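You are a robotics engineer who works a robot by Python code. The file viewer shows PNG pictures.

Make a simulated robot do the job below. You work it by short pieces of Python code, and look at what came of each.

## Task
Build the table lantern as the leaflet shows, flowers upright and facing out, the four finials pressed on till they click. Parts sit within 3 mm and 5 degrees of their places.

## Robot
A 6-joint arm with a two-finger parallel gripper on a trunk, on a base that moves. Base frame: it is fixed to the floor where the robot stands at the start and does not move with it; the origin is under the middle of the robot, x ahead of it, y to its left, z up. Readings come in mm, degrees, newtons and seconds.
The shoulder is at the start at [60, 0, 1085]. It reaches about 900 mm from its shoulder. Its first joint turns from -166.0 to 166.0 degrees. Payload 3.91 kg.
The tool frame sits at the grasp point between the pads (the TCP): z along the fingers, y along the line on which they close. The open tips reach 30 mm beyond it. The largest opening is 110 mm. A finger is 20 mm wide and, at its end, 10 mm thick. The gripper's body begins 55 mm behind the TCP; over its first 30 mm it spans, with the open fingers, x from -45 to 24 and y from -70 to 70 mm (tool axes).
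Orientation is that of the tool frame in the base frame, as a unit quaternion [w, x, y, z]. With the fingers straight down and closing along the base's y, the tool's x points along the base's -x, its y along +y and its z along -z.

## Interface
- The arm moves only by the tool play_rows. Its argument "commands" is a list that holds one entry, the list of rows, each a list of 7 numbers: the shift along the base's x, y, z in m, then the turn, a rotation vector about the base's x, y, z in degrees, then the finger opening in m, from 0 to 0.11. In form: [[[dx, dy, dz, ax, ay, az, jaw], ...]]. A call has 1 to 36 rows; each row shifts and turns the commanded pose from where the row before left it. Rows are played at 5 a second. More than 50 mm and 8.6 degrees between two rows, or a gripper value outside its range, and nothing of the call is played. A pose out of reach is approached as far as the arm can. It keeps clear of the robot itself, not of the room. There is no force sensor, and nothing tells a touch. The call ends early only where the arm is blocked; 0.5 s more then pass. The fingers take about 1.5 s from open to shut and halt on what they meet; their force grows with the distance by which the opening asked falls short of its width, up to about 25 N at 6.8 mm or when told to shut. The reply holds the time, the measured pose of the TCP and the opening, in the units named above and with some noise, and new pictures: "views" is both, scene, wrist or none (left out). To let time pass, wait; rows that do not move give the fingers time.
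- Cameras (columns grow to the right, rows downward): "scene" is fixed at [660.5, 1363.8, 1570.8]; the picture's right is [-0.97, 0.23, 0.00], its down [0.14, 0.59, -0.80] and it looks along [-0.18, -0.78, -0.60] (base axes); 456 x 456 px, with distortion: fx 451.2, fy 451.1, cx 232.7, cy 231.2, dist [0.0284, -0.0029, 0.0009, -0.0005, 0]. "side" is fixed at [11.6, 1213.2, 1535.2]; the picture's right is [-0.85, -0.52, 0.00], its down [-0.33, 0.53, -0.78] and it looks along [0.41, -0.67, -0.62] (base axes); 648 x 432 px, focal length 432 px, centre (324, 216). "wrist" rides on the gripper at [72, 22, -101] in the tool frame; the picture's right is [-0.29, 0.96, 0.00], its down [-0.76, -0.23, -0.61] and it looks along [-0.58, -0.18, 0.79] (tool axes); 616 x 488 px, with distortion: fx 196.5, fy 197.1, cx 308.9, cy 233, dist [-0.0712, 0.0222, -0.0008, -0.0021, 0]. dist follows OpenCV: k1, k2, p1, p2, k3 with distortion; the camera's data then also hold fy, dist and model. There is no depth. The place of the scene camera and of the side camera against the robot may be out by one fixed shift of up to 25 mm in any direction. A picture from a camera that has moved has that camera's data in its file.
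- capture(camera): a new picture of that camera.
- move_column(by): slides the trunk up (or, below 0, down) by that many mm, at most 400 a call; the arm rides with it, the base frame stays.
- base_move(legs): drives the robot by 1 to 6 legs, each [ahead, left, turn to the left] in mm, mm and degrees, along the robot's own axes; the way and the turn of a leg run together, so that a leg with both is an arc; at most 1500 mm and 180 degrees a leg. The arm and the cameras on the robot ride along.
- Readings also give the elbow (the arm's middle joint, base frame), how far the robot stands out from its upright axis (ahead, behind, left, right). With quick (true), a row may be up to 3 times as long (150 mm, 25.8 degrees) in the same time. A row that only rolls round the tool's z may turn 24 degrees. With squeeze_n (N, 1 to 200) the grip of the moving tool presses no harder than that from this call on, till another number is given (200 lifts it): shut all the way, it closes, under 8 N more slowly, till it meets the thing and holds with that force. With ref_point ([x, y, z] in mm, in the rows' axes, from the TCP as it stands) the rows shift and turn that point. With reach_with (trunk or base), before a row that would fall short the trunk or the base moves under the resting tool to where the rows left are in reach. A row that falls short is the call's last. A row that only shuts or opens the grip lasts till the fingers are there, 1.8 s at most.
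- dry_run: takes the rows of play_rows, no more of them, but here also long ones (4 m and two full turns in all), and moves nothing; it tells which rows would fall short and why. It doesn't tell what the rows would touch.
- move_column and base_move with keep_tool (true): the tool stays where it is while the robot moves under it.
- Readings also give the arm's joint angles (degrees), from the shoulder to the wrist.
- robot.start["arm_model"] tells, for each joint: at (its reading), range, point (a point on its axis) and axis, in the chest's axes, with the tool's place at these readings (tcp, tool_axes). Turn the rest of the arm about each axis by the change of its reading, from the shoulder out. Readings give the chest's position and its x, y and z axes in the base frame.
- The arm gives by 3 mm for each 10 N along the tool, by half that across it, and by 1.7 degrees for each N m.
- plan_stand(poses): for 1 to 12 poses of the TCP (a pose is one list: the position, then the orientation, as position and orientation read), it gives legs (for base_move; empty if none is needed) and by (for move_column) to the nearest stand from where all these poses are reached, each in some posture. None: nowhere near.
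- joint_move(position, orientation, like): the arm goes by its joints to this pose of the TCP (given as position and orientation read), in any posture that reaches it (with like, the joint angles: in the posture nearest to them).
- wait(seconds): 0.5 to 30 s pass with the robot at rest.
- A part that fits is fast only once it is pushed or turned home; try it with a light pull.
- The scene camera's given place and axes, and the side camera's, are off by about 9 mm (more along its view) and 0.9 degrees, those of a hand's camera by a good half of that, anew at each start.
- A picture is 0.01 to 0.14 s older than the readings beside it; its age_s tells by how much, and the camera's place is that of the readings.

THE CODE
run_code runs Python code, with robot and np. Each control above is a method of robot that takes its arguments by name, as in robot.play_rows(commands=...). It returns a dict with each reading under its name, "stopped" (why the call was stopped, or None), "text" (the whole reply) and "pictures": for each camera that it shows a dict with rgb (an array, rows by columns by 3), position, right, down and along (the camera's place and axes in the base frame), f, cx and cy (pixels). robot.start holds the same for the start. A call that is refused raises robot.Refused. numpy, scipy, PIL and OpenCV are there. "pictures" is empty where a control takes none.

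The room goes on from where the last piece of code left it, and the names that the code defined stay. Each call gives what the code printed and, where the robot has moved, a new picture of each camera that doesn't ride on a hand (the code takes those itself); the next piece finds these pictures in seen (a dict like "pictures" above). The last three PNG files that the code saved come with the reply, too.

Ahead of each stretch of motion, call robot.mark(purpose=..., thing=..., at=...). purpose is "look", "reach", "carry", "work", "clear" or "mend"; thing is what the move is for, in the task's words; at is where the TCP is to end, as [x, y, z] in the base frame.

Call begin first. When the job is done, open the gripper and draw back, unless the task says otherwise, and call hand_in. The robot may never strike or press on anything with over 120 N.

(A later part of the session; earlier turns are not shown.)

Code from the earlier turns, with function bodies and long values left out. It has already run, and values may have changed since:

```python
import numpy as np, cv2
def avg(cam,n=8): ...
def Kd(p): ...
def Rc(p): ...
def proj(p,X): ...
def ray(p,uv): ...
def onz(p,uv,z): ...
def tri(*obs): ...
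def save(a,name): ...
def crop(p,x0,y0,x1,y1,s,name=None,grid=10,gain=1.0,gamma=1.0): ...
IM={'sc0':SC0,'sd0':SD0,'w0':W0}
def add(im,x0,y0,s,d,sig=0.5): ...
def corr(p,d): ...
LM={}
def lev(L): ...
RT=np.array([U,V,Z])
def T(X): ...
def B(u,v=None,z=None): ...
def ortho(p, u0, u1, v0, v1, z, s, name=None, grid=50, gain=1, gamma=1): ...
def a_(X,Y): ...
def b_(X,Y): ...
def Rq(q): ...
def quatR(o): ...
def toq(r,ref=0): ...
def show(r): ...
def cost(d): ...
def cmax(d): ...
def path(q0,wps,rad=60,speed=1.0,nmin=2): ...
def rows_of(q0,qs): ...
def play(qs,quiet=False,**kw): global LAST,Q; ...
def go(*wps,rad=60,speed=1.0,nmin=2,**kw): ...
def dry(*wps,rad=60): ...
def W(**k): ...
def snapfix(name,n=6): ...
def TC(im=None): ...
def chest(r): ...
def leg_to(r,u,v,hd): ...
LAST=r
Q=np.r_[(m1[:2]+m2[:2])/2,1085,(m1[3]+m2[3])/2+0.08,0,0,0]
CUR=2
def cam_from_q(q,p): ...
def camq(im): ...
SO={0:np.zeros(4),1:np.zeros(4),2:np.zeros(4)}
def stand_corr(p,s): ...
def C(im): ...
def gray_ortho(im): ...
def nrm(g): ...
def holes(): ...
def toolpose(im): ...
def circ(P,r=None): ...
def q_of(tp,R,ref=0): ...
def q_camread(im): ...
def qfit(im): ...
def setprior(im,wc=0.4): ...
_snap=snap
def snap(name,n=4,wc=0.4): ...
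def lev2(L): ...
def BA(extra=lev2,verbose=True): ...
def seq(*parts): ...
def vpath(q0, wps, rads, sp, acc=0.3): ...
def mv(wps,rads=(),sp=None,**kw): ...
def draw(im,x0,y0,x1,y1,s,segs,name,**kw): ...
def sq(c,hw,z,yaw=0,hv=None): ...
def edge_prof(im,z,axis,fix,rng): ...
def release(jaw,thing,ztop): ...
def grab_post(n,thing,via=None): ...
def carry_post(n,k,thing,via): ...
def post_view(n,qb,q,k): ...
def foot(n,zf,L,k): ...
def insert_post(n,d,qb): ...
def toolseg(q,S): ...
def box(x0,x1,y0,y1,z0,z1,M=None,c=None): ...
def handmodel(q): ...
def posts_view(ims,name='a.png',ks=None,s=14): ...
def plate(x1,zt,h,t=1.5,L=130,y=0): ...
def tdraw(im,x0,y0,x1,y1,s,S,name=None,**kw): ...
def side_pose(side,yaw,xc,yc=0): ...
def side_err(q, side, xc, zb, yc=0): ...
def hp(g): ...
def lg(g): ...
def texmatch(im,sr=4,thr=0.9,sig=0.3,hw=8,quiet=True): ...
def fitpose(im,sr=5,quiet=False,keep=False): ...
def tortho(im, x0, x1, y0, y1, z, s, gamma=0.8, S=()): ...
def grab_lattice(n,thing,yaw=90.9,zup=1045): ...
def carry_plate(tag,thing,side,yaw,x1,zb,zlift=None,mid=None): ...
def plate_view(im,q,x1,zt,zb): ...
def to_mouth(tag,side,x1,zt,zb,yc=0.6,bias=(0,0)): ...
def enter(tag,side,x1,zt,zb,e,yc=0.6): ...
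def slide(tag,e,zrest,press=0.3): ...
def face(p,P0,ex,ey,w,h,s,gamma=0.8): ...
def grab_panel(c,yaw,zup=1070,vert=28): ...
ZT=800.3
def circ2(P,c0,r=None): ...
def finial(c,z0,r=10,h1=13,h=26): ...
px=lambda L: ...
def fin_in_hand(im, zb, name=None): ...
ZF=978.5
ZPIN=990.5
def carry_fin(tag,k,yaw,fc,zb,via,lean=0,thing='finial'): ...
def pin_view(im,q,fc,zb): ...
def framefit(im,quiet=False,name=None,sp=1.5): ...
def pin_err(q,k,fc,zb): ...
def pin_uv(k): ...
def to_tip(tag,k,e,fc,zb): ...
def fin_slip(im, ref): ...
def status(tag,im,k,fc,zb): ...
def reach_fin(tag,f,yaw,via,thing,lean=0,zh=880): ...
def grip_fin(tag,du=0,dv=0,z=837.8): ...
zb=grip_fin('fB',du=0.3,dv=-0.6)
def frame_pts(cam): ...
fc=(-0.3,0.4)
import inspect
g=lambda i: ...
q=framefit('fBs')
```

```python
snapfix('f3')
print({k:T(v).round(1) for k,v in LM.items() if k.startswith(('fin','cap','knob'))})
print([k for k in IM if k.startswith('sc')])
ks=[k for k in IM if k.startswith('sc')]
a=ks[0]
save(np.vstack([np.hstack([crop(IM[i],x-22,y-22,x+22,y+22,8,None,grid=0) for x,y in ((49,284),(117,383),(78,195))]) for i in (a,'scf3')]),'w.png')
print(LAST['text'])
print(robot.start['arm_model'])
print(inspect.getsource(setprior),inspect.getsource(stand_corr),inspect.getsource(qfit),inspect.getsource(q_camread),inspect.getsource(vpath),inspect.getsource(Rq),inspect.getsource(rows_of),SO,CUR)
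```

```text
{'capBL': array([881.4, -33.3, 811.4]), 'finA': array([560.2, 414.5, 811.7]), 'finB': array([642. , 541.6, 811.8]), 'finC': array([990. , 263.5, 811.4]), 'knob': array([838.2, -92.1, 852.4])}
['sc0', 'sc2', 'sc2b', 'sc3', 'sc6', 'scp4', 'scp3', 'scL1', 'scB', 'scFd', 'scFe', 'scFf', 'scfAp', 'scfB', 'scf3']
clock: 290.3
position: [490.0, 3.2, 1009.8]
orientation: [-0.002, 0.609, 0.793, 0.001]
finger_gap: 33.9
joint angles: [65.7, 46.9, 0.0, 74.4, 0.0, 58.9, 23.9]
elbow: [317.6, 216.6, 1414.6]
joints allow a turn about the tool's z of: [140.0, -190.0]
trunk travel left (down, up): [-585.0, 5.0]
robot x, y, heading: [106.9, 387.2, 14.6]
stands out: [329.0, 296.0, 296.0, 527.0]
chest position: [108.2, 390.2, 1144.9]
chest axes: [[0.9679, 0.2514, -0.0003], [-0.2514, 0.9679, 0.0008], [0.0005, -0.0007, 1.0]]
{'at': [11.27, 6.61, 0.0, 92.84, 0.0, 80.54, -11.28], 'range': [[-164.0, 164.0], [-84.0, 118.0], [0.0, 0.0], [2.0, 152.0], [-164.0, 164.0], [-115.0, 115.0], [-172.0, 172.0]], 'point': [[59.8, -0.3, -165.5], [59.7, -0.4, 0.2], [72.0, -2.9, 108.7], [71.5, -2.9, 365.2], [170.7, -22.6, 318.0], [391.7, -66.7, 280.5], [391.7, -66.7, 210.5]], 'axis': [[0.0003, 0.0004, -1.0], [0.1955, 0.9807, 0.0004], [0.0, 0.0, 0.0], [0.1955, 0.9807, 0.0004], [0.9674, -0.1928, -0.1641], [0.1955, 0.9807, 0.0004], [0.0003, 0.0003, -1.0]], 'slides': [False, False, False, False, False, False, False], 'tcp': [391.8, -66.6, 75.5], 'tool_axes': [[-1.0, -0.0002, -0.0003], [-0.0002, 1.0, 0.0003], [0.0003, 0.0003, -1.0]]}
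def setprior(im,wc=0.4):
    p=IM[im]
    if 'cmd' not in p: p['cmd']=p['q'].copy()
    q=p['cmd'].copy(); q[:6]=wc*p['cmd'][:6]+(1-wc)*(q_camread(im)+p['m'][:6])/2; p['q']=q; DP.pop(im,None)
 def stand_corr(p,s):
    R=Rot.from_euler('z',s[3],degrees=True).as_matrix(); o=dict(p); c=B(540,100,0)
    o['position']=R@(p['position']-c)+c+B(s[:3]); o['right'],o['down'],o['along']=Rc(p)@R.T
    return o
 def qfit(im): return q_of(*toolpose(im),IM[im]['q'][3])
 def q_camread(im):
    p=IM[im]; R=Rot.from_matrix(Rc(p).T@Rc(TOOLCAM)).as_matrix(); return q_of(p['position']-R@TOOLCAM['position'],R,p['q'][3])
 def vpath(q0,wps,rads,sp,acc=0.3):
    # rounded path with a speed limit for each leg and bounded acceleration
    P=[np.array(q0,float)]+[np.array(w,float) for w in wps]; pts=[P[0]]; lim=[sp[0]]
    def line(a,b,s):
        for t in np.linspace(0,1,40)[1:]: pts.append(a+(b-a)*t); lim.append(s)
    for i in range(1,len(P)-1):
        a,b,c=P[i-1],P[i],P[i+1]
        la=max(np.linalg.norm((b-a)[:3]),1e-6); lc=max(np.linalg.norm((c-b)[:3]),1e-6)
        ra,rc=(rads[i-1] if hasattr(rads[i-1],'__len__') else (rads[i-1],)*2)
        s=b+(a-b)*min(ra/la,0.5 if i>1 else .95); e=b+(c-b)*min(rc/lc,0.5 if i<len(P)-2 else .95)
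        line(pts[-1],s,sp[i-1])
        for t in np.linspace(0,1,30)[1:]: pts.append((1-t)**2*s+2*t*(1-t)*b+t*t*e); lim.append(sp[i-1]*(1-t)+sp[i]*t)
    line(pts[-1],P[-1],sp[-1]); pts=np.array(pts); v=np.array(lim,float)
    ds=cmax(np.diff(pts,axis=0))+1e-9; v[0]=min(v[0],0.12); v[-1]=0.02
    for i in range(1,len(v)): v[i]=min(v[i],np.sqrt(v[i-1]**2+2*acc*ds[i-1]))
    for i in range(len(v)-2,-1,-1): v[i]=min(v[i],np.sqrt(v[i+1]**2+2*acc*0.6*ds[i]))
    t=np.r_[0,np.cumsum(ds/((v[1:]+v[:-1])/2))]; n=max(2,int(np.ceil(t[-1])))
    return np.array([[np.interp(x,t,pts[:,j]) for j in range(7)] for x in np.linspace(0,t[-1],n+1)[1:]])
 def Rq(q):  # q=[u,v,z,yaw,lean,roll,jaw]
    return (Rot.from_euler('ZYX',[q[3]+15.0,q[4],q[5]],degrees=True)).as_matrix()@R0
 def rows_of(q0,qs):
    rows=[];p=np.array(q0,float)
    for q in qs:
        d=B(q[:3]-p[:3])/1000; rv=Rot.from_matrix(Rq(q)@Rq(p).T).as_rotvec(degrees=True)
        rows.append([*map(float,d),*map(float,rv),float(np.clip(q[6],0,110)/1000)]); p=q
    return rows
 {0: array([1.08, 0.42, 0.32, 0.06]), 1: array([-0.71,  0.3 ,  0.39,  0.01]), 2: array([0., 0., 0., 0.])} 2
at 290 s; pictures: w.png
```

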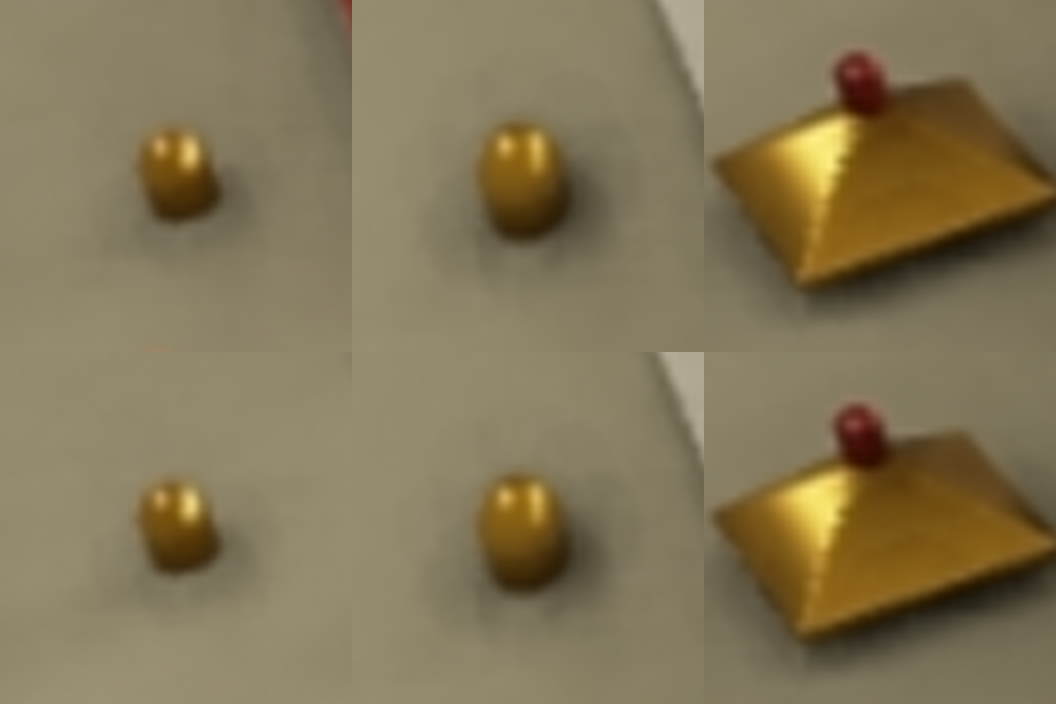

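```python
mv([W(z=1085,jaw=38)],[],[0.6])
snap('fBt',wc=0.1); qB=framefit('fBt')
leg=leg_to(LAST,440,420,chest(LAST)[2]); print(leg)
robot.mark(purpose='reach',thing='third finial',at=B(Q[0]+235,Q[1]+70,Q[2]).tolist())
c0=chest(LAST); m0=toq(LAST,Q[3])
r=robot.base_move(legs=[leg]); LAST=r; print(r['text']); c1=chest(r); print(c0,c1,m0,toq(r,Q[3]))
```

```text
n 5 cmd [ 472.3 -123.5 1085.   -90.     0.     0.    38. ] err [ 0.56  3.17 -2.9  -0.05  0.23  0.11] gap 37.5 J [65.7, 40.5, 0.0, 71.5, 0.0, 68.2, 24.0] trunk 5.0 stop None
fBt n 89 med 0.1 fit [ 472.12 -121.17 1083.22  -90.06    0.17    0.05] -cmd [-0.2   2.29 -1.78 -0.06  0.17  0.05] -prior [-0.83 -0.58  1.46]
[234.01453276440458, 72.77618096399691, 0.0]
clock: 294.1
position: [699.7, 135.2, 1080.9]
orientation: [-0.001, 0.611, 0.792, 0.001]
finger_gap: 37.5
joint angles: [65.7, 40.5, 0.0, 71.5, 0.0, 68.1, 23.9]
elbow: [507.9, 370.3, 1439.5]
trunk travel left (down, up): [-585.0, 5.0]
robot x, y, heading: [323.4, 521.3, 14.0]
stands out: [328.0, 296.0, 296.0, 521.0]
chest position: [321.5, 521.2, 1145.5]
chest axes: [[0.9688, 0.248, -0.0003], [-0.248, 0.9688, 0.0006], [0.0005, -0.0005, 1.0]]
[205.43 349.02  -0.44] [445.44 420.23  -0.64] [ 472.88 -120.29 1082.1   -90.05    0.23    0.11   37.5 ] [ 710.85  -50.5  1080.9   -90.3     0.16    0.02   37.5 ]
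at 294 s; pictures: scene, side
```

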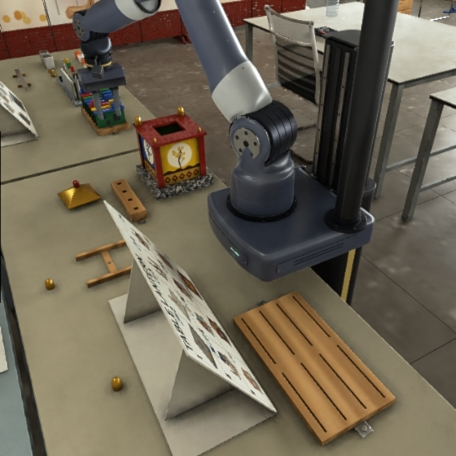

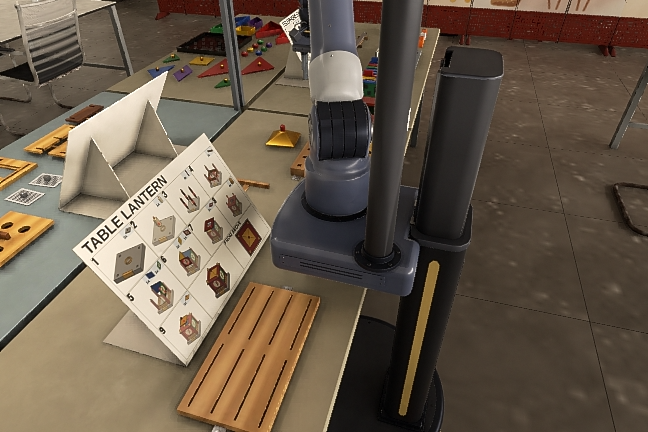

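```python
CUR=3; SO[3]=np.zeros(4)
Qold=Q.copy(); dq=Qold[:6]-m0[:6]
Q=toq(LAST,-90); Q[6]=38
snap('D0',n=8,wc=0)
print(IM['D0']['m'],IM['D0']['q'],q_camread('D0'))
print(robot.dry_run(commands=[[[0,0,0,0,0,0,0.038]]])['text'])
save(crop(IM['D0'],0,0,616,488,2,None,grid=0),'w.png')
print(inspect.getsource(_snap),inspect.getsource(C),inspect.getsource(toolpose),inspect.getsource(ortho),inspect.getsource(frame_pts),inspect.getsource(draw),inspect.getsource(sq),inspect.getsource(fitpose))
```

```text
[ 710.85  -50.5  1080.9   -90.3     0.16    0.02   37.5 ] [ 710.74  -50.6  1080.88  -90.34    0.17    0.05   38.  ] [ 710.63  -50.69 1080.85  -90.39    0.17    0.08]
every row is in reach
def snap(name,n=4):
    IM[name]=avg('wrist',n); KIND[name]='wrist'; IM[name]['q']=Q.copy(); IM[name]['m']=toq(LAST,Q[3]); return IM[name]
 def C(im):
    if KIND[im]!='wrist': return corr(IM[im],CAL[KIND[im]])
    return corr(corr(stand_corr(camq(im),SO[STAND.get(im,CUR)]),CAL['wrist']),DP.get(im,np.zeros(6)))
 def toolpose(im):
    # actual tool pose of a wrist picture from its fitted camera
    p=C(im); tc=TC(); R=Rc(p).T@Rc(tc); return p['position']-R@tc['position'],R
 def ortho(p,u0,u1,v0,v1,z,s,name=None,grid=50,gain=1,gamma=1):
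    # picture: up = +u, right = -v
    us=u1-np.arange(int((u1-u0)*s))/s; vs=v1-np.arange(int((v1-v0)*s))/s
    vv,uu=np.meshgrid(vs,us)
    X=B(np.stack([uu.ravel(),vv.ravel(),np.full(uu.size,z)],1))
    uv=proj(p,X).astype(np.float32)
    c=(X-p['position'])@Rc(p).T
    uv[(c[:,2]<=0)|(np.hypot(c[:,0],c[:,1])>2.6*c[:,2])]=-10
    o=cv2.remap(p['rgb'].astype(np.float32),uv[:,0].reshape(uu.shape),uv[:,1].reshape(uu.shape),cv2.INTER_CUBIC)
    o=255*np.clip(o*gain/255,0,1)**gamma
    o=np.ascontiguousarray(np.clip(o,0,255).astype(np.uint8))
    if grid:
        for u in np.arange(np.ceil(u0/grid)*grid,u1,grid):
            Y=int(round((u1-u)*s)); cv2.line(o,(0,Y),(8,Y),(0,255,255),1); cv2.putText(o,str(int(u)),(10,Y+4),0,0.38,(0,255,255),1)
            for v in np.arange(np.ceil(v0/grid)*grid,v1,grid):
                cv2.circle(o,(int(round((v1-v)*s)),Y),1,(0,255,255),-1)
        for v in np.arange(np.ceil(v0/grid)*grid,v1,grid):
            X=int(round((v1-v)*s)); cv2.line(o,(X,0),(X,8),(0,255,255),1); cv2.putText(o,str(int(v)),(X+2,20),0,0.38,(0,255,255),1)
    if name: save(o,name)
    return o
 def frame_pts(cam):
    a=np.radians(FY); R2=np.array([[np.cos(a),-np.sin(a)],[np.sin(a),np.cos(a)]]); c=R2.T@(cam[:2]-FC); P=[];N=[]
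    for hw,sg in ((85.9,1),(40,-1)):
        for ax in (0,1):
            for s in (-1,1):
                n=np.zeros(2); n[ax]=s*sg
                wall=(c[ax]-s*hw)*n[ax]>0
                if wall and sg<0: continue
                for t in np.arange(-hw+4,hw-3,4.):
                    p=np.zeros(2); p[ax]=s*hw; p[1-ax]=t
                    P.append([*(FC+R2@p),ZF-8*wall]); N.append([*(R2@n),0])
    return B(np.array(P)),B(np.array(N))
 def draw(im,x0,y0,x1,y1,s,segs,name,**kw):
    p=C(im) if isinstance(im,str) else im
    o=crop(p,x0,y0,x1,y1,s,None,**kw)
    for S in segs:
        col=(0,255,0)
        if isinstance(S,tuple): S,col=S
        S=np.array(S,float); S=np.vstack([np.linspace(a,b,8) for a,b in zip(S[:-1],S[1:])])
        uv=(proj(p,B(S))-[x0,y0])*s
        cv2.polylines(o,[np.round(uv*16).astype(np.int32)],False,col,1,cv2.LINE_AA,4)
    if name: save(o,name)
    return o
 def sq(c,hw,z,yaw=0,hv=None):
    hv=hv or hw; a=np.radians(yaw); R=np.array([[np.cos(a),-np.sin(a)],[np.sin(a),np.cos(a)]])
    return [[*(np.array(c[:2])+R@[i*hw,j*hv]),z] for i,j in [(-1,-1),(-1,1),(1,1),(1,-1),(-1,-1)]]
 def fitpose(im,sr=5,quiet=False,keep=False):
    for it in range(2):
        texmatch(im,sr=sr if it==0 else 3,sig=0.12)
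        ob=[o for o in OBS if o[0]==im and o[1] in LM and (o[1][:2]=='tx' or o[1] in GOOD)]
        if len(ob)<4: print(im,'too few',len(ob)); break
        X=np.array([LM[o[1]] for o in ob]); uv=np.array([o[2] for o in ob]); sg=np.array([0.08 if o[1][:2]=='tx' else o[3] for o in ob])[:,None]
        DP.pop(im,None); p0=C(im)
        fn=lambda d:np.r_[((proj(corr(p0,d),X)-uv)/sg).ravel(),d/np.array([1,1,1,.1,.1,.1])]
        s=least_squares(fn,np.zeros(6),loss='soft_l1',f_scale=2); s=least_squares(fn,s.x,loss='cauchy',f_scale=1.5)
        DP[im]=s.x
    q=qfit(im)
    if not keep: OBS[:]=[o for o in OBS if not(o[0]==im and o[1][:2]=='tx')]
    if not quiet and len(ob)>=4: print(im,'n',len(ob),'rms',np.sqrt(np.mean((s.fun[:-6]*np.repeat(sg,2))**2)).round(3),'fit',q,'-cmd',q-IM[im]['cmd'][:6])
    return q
at 294 s; pictures: scene, side, w.png
```

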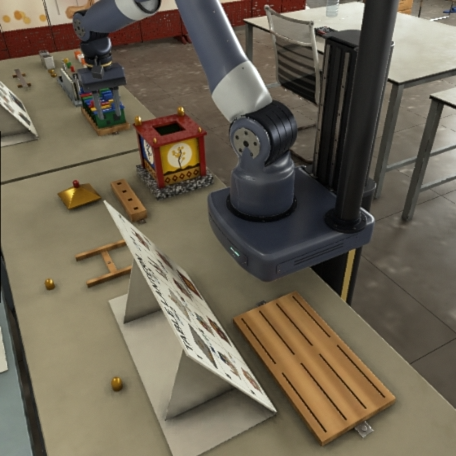

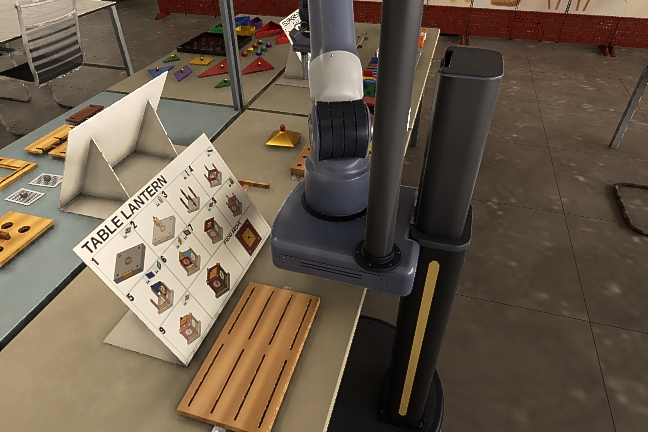

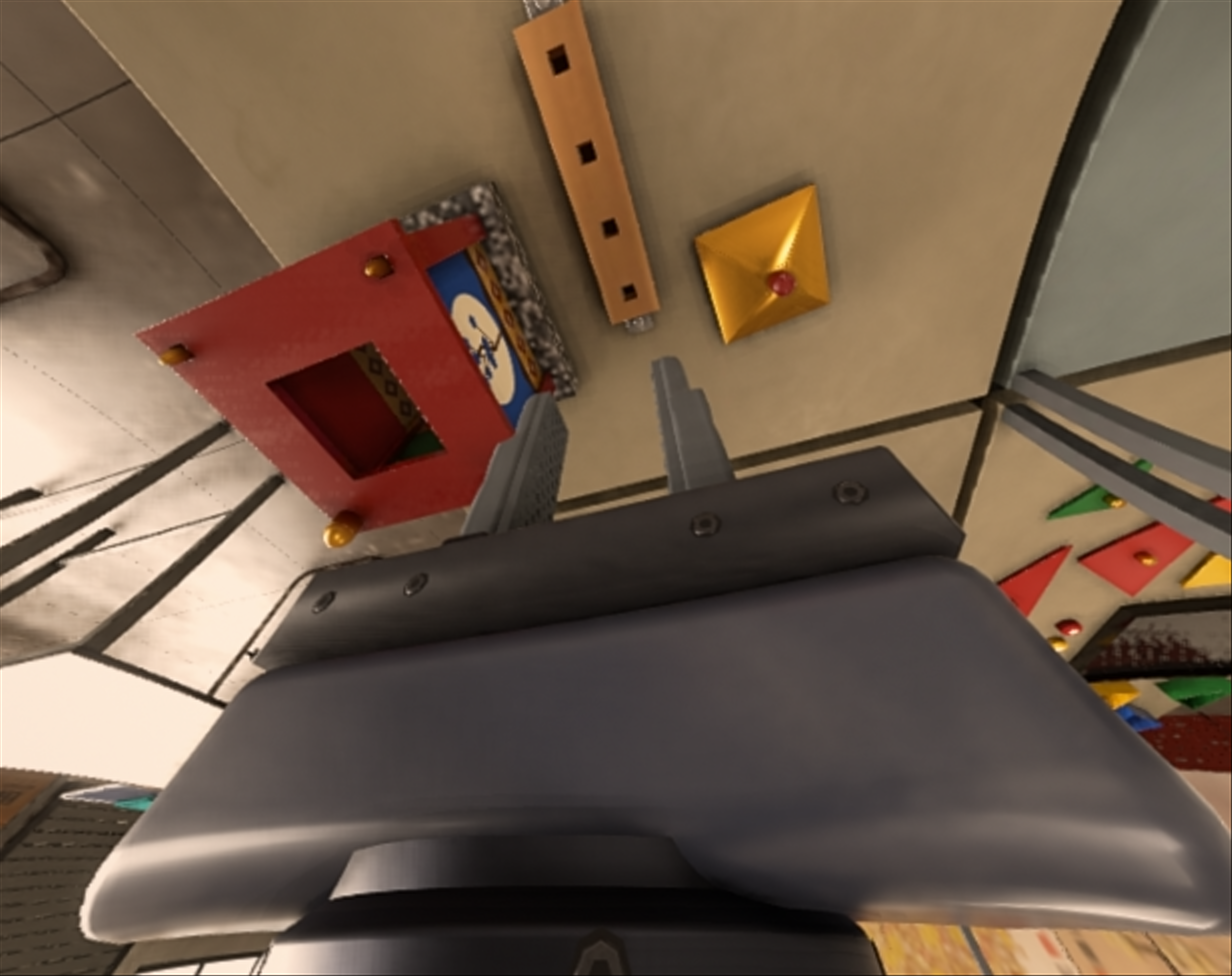

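```python
q=framefit('D0',name='a.png',sp=3)
print(q-IM['D0']['q'][:6])
for i in ('D0','fBt'):
    print(i, T(C(i)['position']).round(1))
save(np.hstack([ortho(C('D0'),760,920,-170,-10,811.4,4,grid=20),ortho(C('scf3'),760,920,-170,-10,811.4,4,grid=20)]),'w.png')
save(crop(IM['D0'],335,80,430,185,9,None),'b.png')
```

```text
D0 n 160 med 0.12 fit [ 710.14  -51.11 1083.45  -90.32    0.17    0.01] -cmd [-0.71 -0.61  2.55 -0.02  0.   -0.01] -prior [-0.6  -0.52  2.58]
[-0.6  -0.52  2.58  0.02 -0.   -0.04]
D0 [ 736.7   16.3 1188.2]
fBt [ 498.3  -53.7 1188. ]
at 294 s; pictures: a.png, w.png, b.png
```

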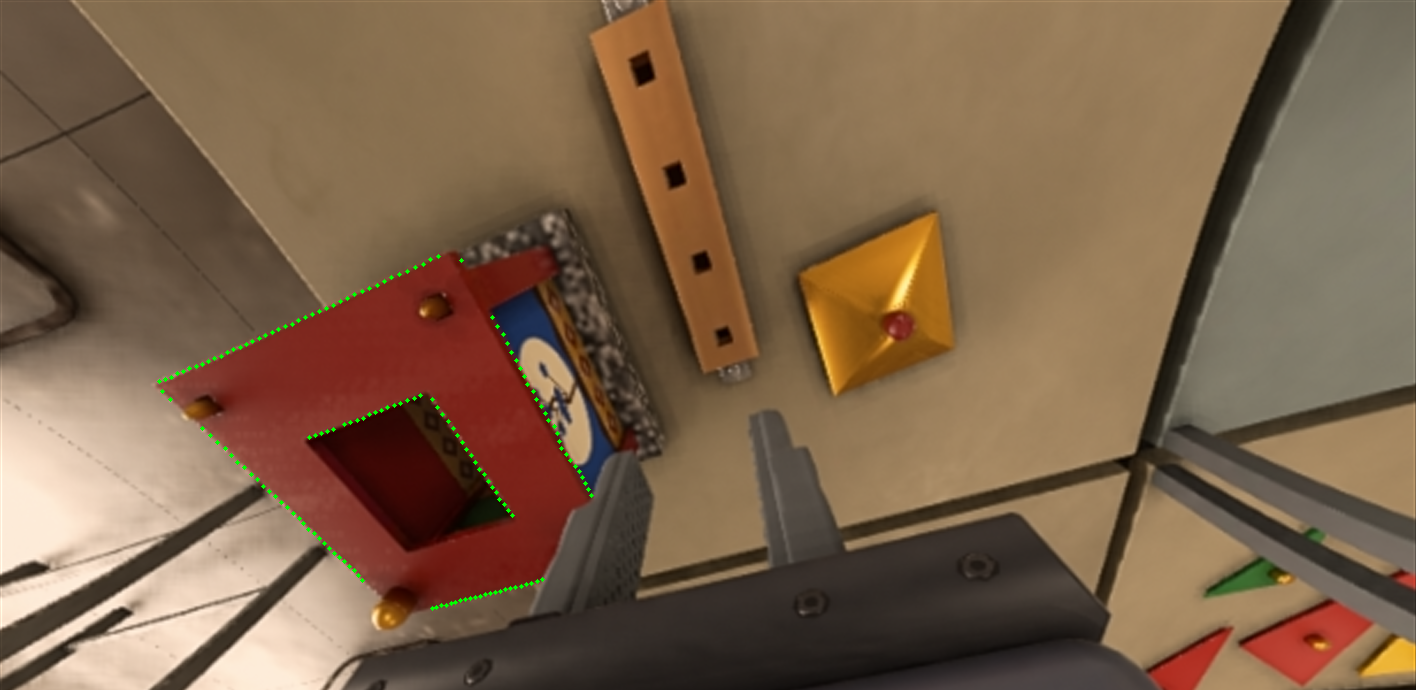

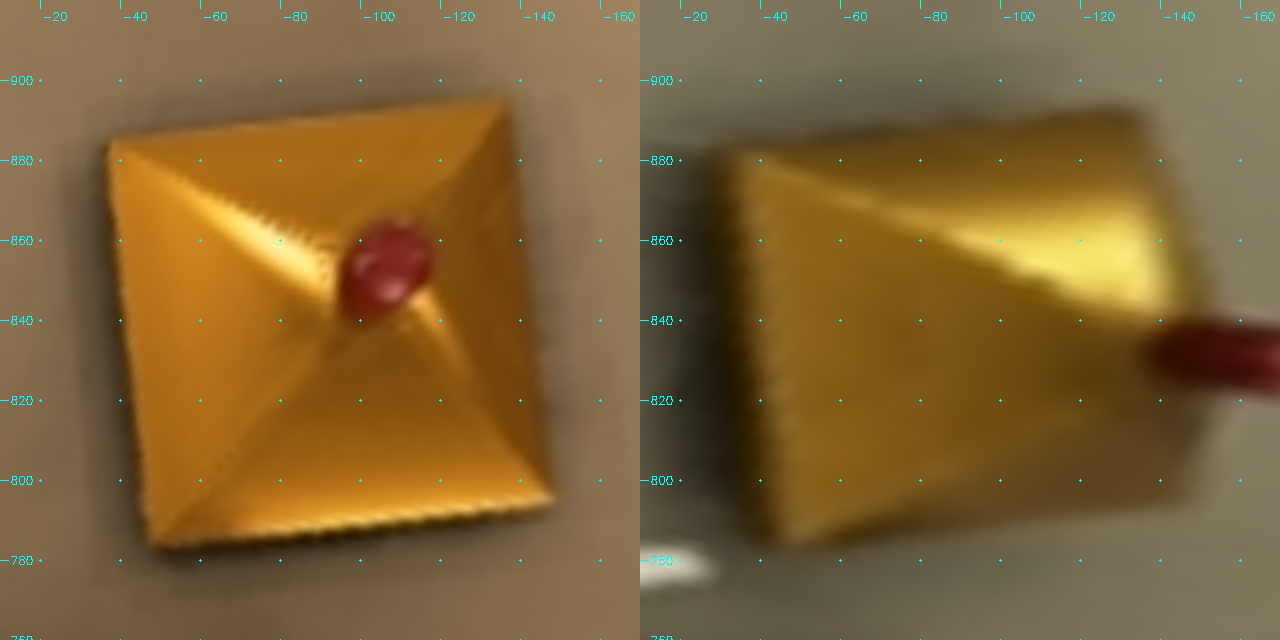

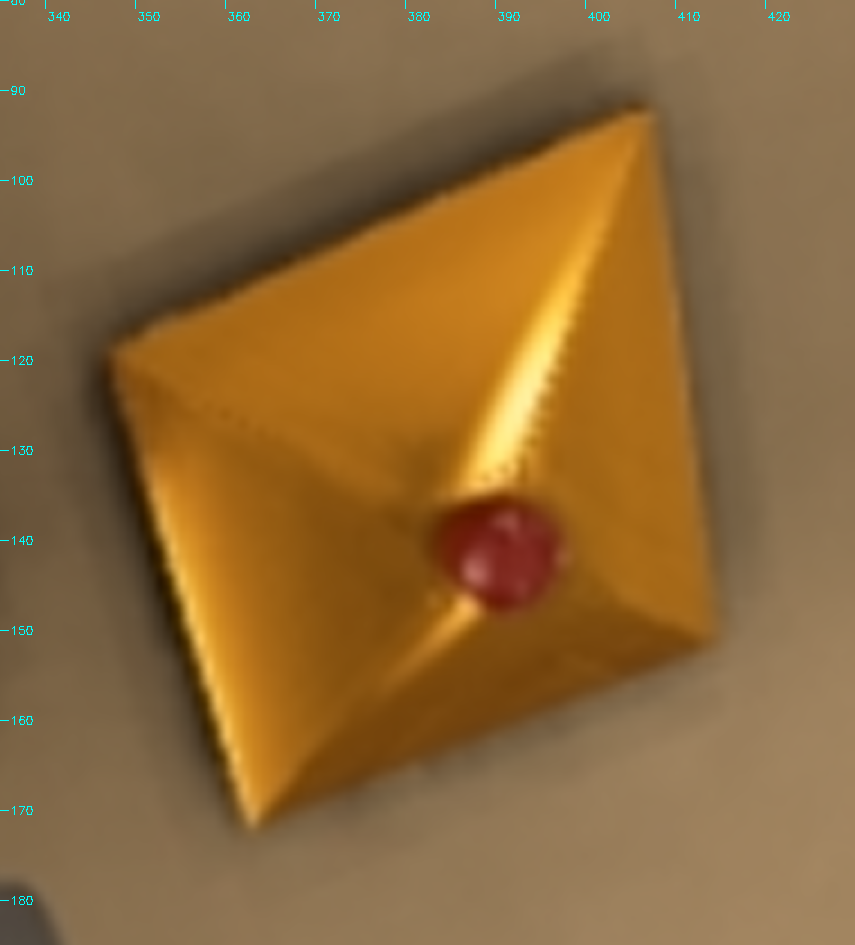

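```python
f=(991.3,264.0); yaw=-90
wps=[[f[0],f[1],985,yaw,0,0,38],[f[0],f[1],880,yaw,0,0,38]]
dry(*wps,[f[0],f[1],836,yaw,0,0,38])
robot.mark(purpose='reach',thing='third finial',at=B(f[0],f[1],835).tolist())
mv(wps,[(90,70)],[1,0.4])
tag='fC'; snap(tag+'h',wc=0); q=qfit(tag+'h'); print(q)
save(tortho(tag+'h',-22,22,-22,22,q[2]+1.5-ZT,14,S=[[(10*np.cos(t),10*np.sin(t)) for t in np.linspace(0,2*np.pi,40)]]),'w.png')
save(crop(IM[tag+'h'],0,0,616,300,2,None,grid=0),'a.png')
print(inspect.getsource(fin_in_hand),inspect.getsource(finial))
```

```text
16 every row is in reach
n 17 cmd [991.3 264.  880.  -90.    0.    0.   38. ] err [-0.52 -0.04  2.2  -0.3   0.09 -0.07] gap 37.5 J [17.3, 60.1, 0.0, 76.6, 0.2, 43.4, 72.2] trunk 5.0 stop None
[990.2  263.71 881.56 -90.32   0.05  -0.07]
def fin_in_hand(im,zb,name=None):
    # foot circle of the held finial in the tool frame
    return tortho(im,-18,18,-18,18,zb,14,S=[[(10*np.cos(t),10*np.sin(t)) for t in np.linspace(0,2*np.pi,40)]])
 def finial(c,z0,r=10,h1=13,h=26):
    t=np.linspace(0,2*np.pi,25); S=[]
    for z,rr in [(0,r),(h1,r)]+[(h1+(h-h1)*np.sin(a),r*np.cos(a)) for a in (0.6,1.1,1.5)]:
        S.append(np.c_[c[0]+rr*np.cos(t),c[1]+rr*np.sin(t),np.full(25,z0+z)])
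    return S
at 299 s; pictures: scene, side, w.png, a.png
```

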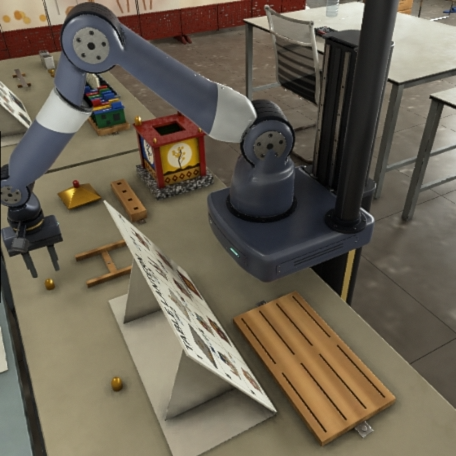

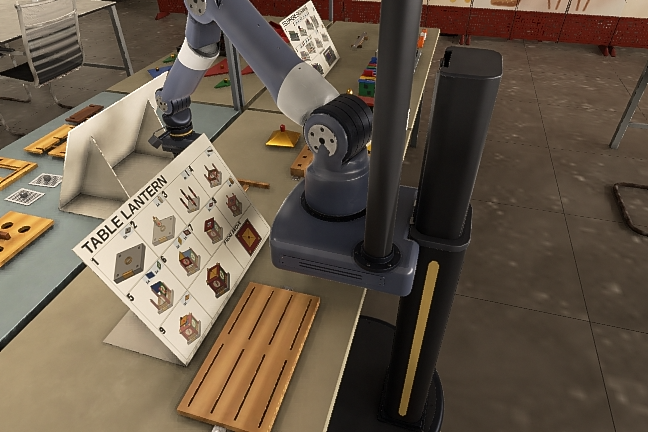

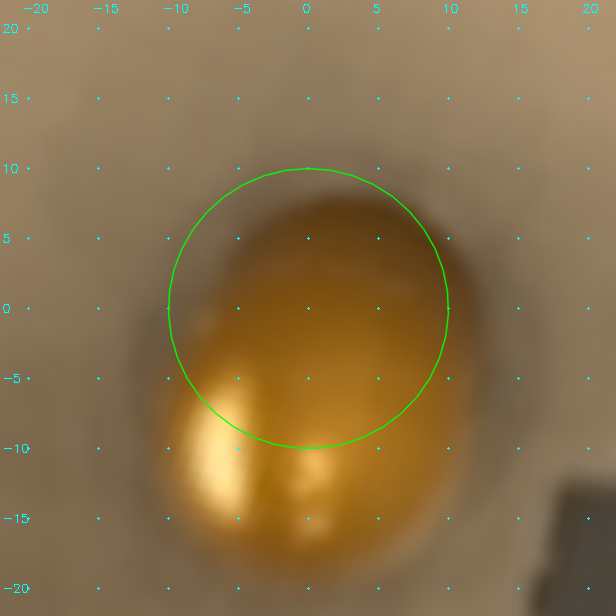

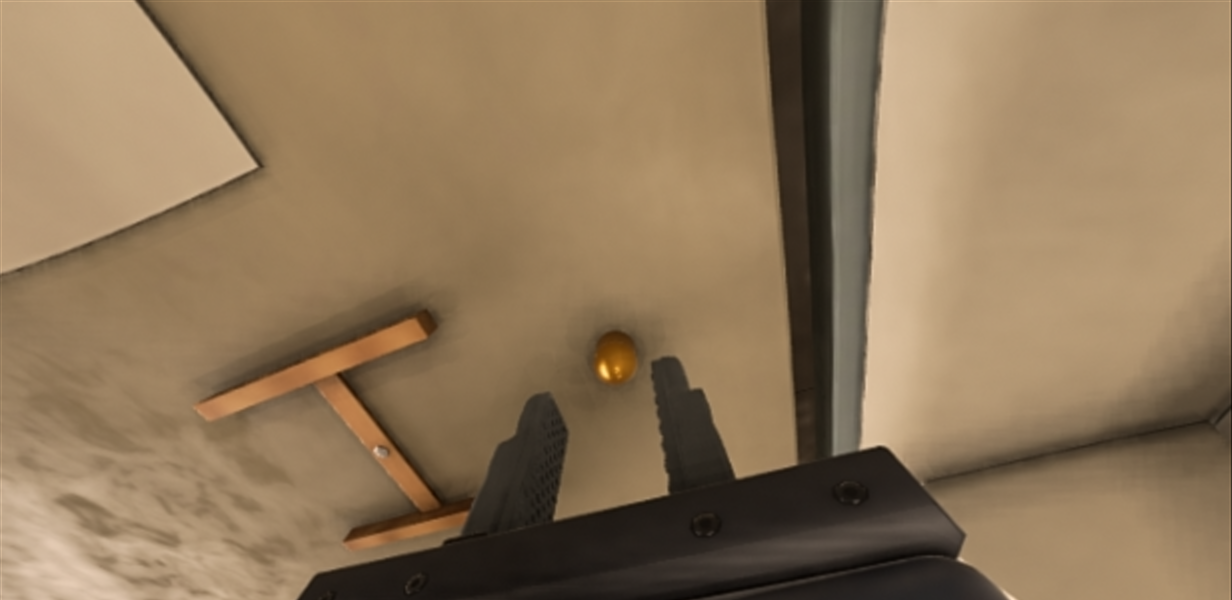

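```python
Q[2]+=4
zb=grip_fin('fC',du=2.3,dv=-2.0,z=837.0)
```

```text
gap 18.9
[992.89 262.04 834.09 -89.9   -0.03  -0.16] 33.60236545902001
at 301 s; pictures: scene, side, a.png
```

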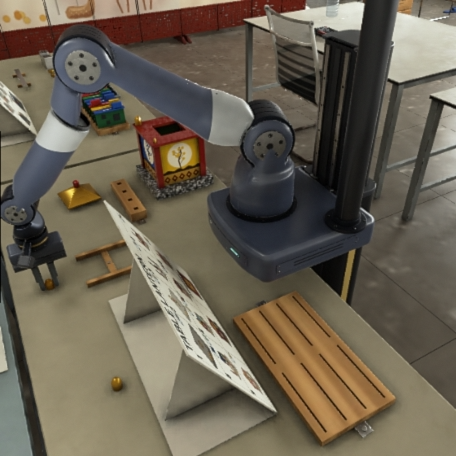

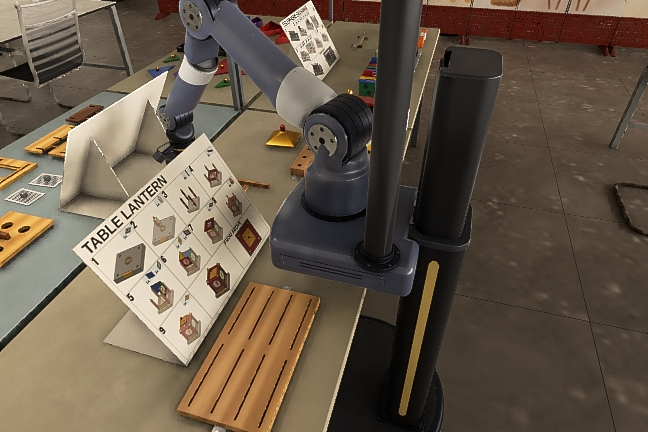

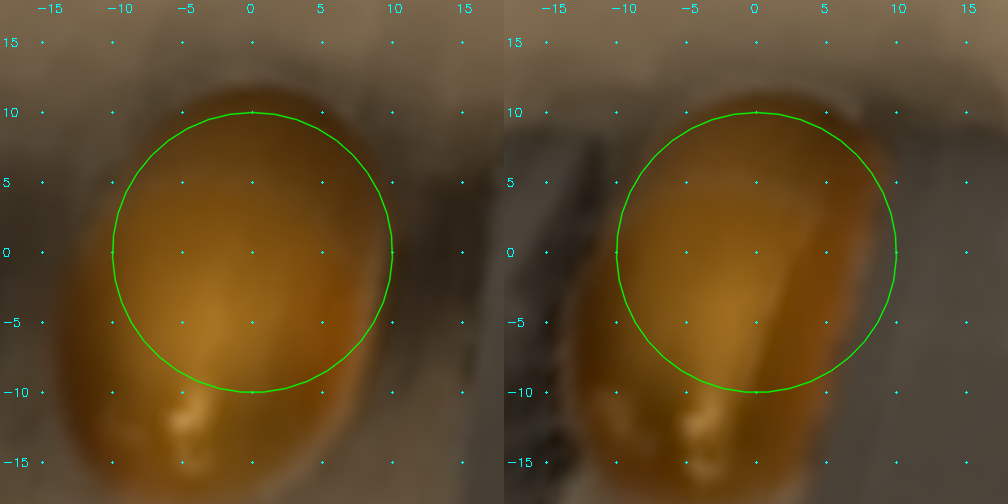

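```python
zb=34.4; fc=(1.2,0.4); tag='fC'; k='FL'; yaw=-180
R=RT@Rq([0,0,0,yaw,0,0]); off=R@[fc[0],fc[1],zb]; p=pin_uv(k); e=[p[0]-off[0],p[1]-off[1]]; zh=ZPIN+30-off[2]+2
wps=[W(z=1000,du=-10,dv=-10),[720,120,1085,-140,0,0,0],[*e,zh+18,yaw,0,0,0],[*e,zh,yaw,0,0,0]]
dry(*wps,[*e,1005,yaw,0,0,0])
robot.mark(purpose='carry',thing='third finial',at=B(e[0],e[1],ZF-off[2]).tolist())
mv(wps,[(110,110),(120,120),(50,15)],[0.8,1,1,0.25])
snap(tag+'c',wc=0); q=framefit(tag+'c',name='a.png',sp=2); e=pin_err(q,k,fc,zb); print(e); pin_view(tag+'c',q,fc,zb)
```

```text
20 every row is in reach
n 21 cmd [ 471.8   17.2 1056.9 -180.     0.     0.     0. ] err [-0.27  0.81 -6.1  -0.18 -0.11 -0.01] gap 18.9 J [93.9, 28.6, 0.0, 97.2, -0.2, 54.3, 85.6] trunk 5.0 stop None
fCc n 96 med 0.12 fit [ 470.3    19.43 1054.34 -180.15   -0.19    0.01] -cmd [-1.5   2.27 -2.56 -0.15 -0.19  0.01] -prior [-1.2   0.9   3.15]
[ 1.61 -2.26 41.43]
pin in tool (predicted) [array([ 2.92,  2.65, 63.83])]
at 306 s; pictures: scene, side, a.png, w.png
```

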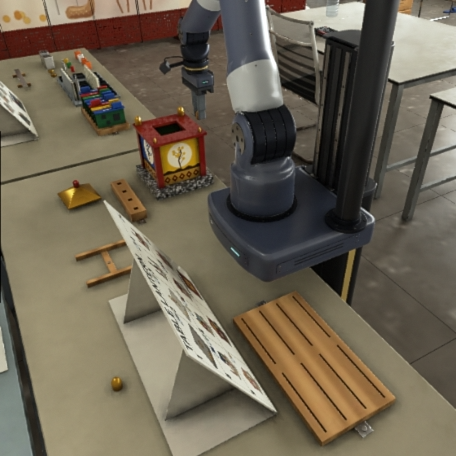

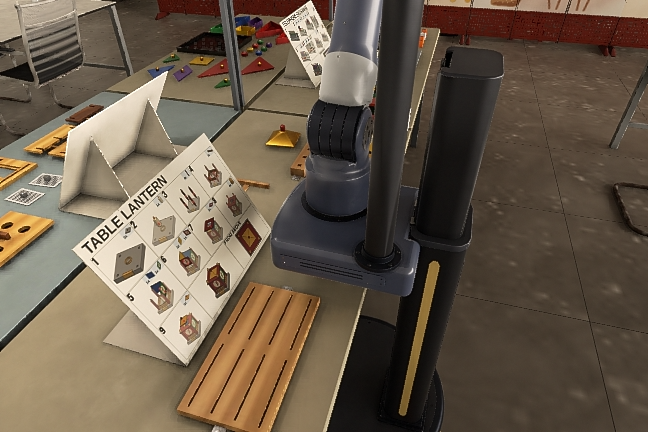

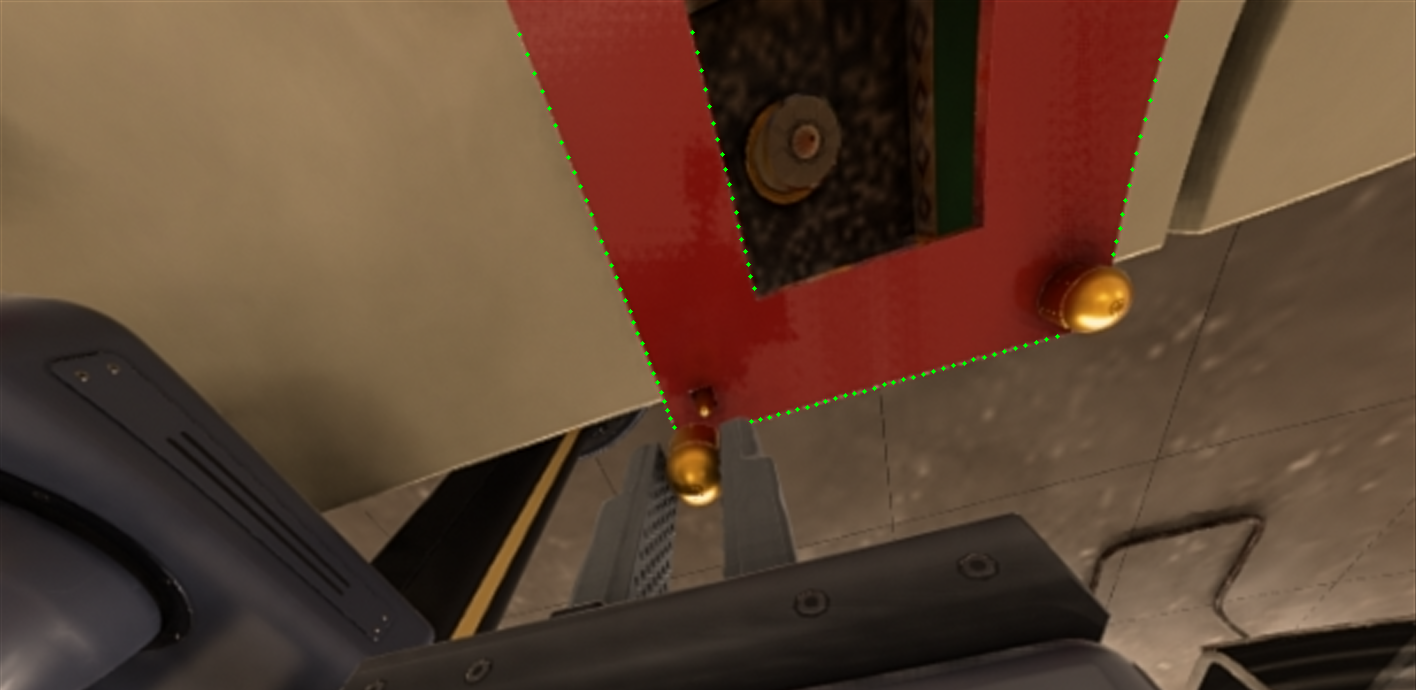

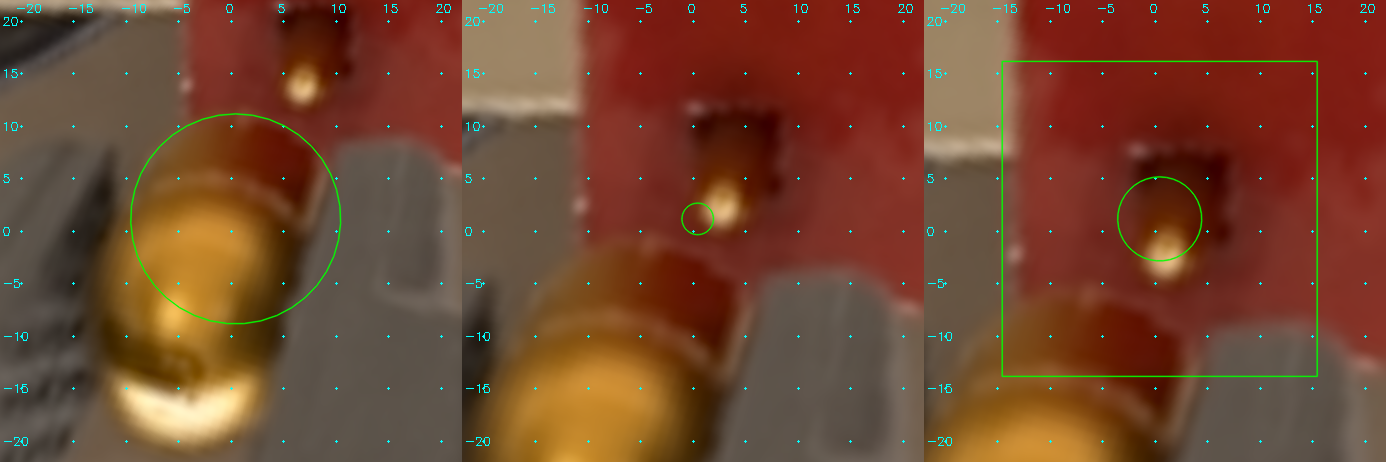

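```python
zb=35.6; fc=(0.7,0.4); e=pin_err(q,k,fc,zb); print(e)
q,e=to_tip('fC','FL',np.array([e[0]/.6*.75,e[1]/.6*.75,e[2]-1]),fc,zb); pin_view('fCd',q,fc,zb)
g=lambda i:(255*(crop(IM[i],278,176,326,230,7,None,grid=0)/255.)**0.6).astype(np.uint8)
save(np.hstack([g(i) for i in ('fAd','fBd','fCd')]),'a.png')
```

```text
[ 2.12 -2.26 40.23]
fCd n 91 med 0.1 fit [ 471.33   16.43 1029.83 -180.18   -0.15   -0.05] -cmd [-2.05  0.97 -2.84 -0.18 -0.15 -0.05] -prior [-1.54  0.88 -0.32]
at tip [ 1.05  0.7  15.72]
pin in tool (predicted) [array([ 1.76, -0.3 , 39.32])]
at 307 s; pictures: scene, side, w.png, a.png
```

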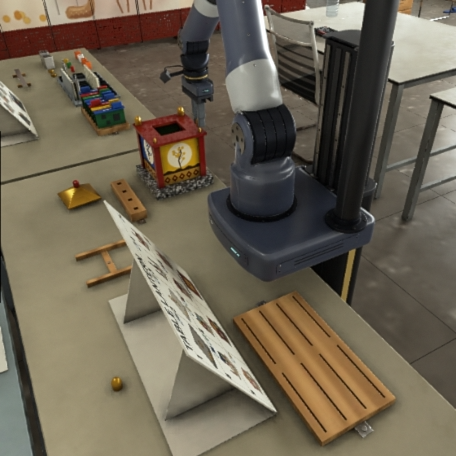

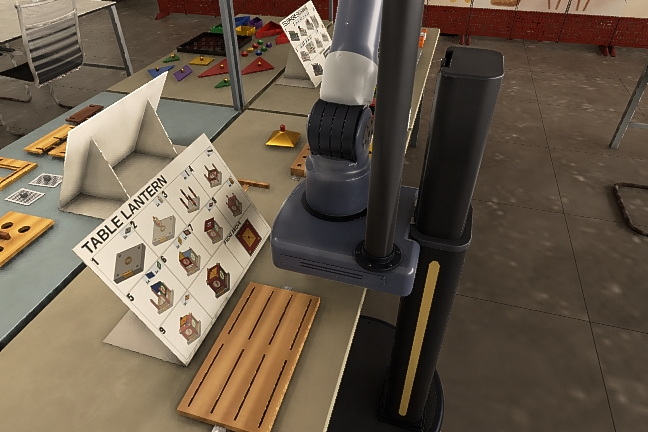

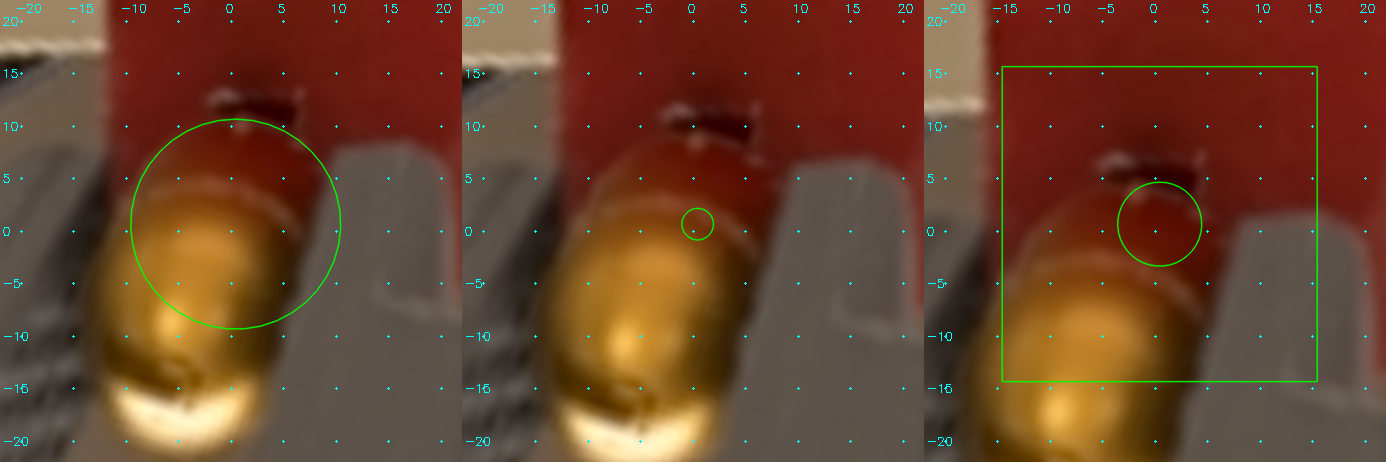

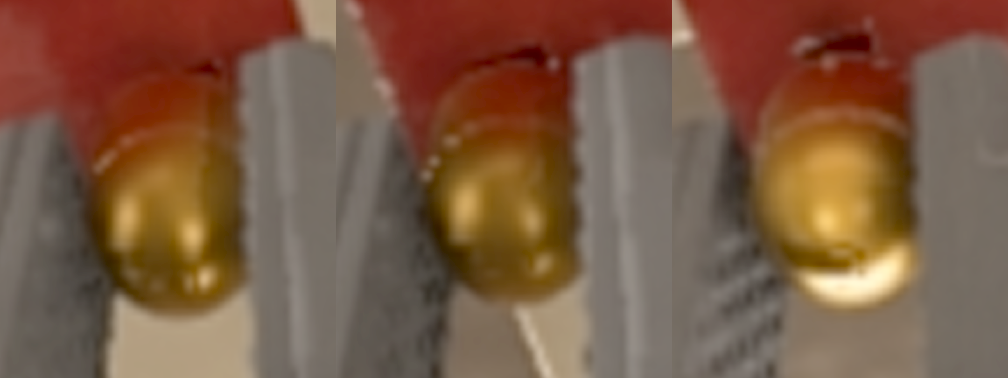

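```python
robot.mark(purpose='work',thing='finial (press on front left pin)',at=B(Q[0]+1,Q[1]+.5,1014).tolist())
kk=dict(du=1.0,dv=0.6); z0=Q[2]
play([W(z=z0-d,**kk) for d in (1.5,3.5,6,8.5,11)])
q,e=status('fC','fCe','FL',fc,zb)
```

```text
n 5 cmd [ 474.4   16.1 1021.7 -180.     0.     0.     0. ] err [-0.15  0.05 -4.57 -0.18 -0.11 -0.01] gap 18.9 J [93.5, 32.8, 0.0, 98.4, -0.2, 48.9, 86.1] trunk 5.0 stop None
fCe cmd z 1021.7 fit-cmd [-1.14  0.99 -1.92 -0.08 -0.12 -0.08] read z-cmd -4.54 err/gap [-0.88  0.06  5.64] slip (np.float64(0.0), np.float64(0.0), 1.0) jaw 18.9
at 309 s; pictures: scene, side
```

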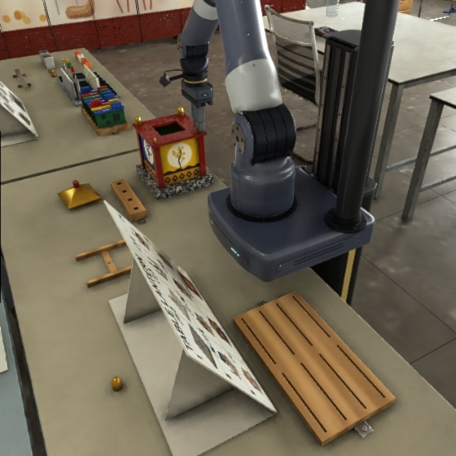

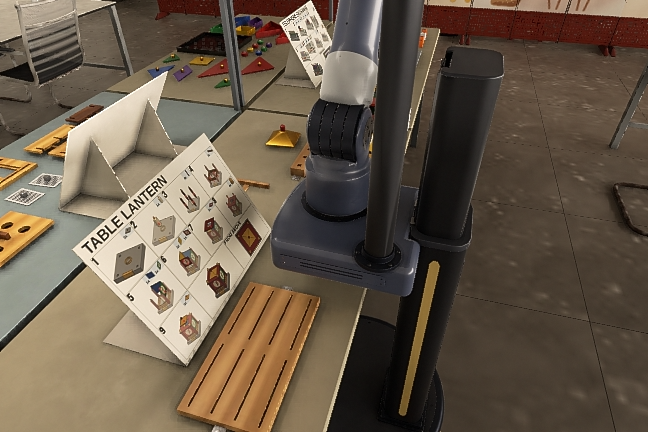

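```python
play([W(z=z,du=-0.4) for z in (1019,1016.5,1014,1011.5,1009.3,1009.3)])
q,e=status('fC','fCf','FL',fc,zb)
save(np.hstack([g(i) for i in ('fCd','fCe','fCf')]),'a.png')
```

```text
n 6 cmd [ 474.    16.1 1009.3 -180.     0.     0.     0. ] err [-1.54 -1.23  2.5  -0.07 -0.13  0.1 ] gap 18.9 J [93.7, 33.6, 0.0, 98.4, -0.1, 47.8, 85.8] trunk 5.0 stop None
fCf cmd z 1009.3 fit-cmd [-1.78  0.44  4.19 -0.2  -0.17  0.08] read z-cmd 2.96 err/gap [ 0.19  0.71 -0.62] slip (np.float64(0.2), np.float64(0.0), 0.99) jaw 18.9
at 310 s; pictures: scene, side, a.png
```

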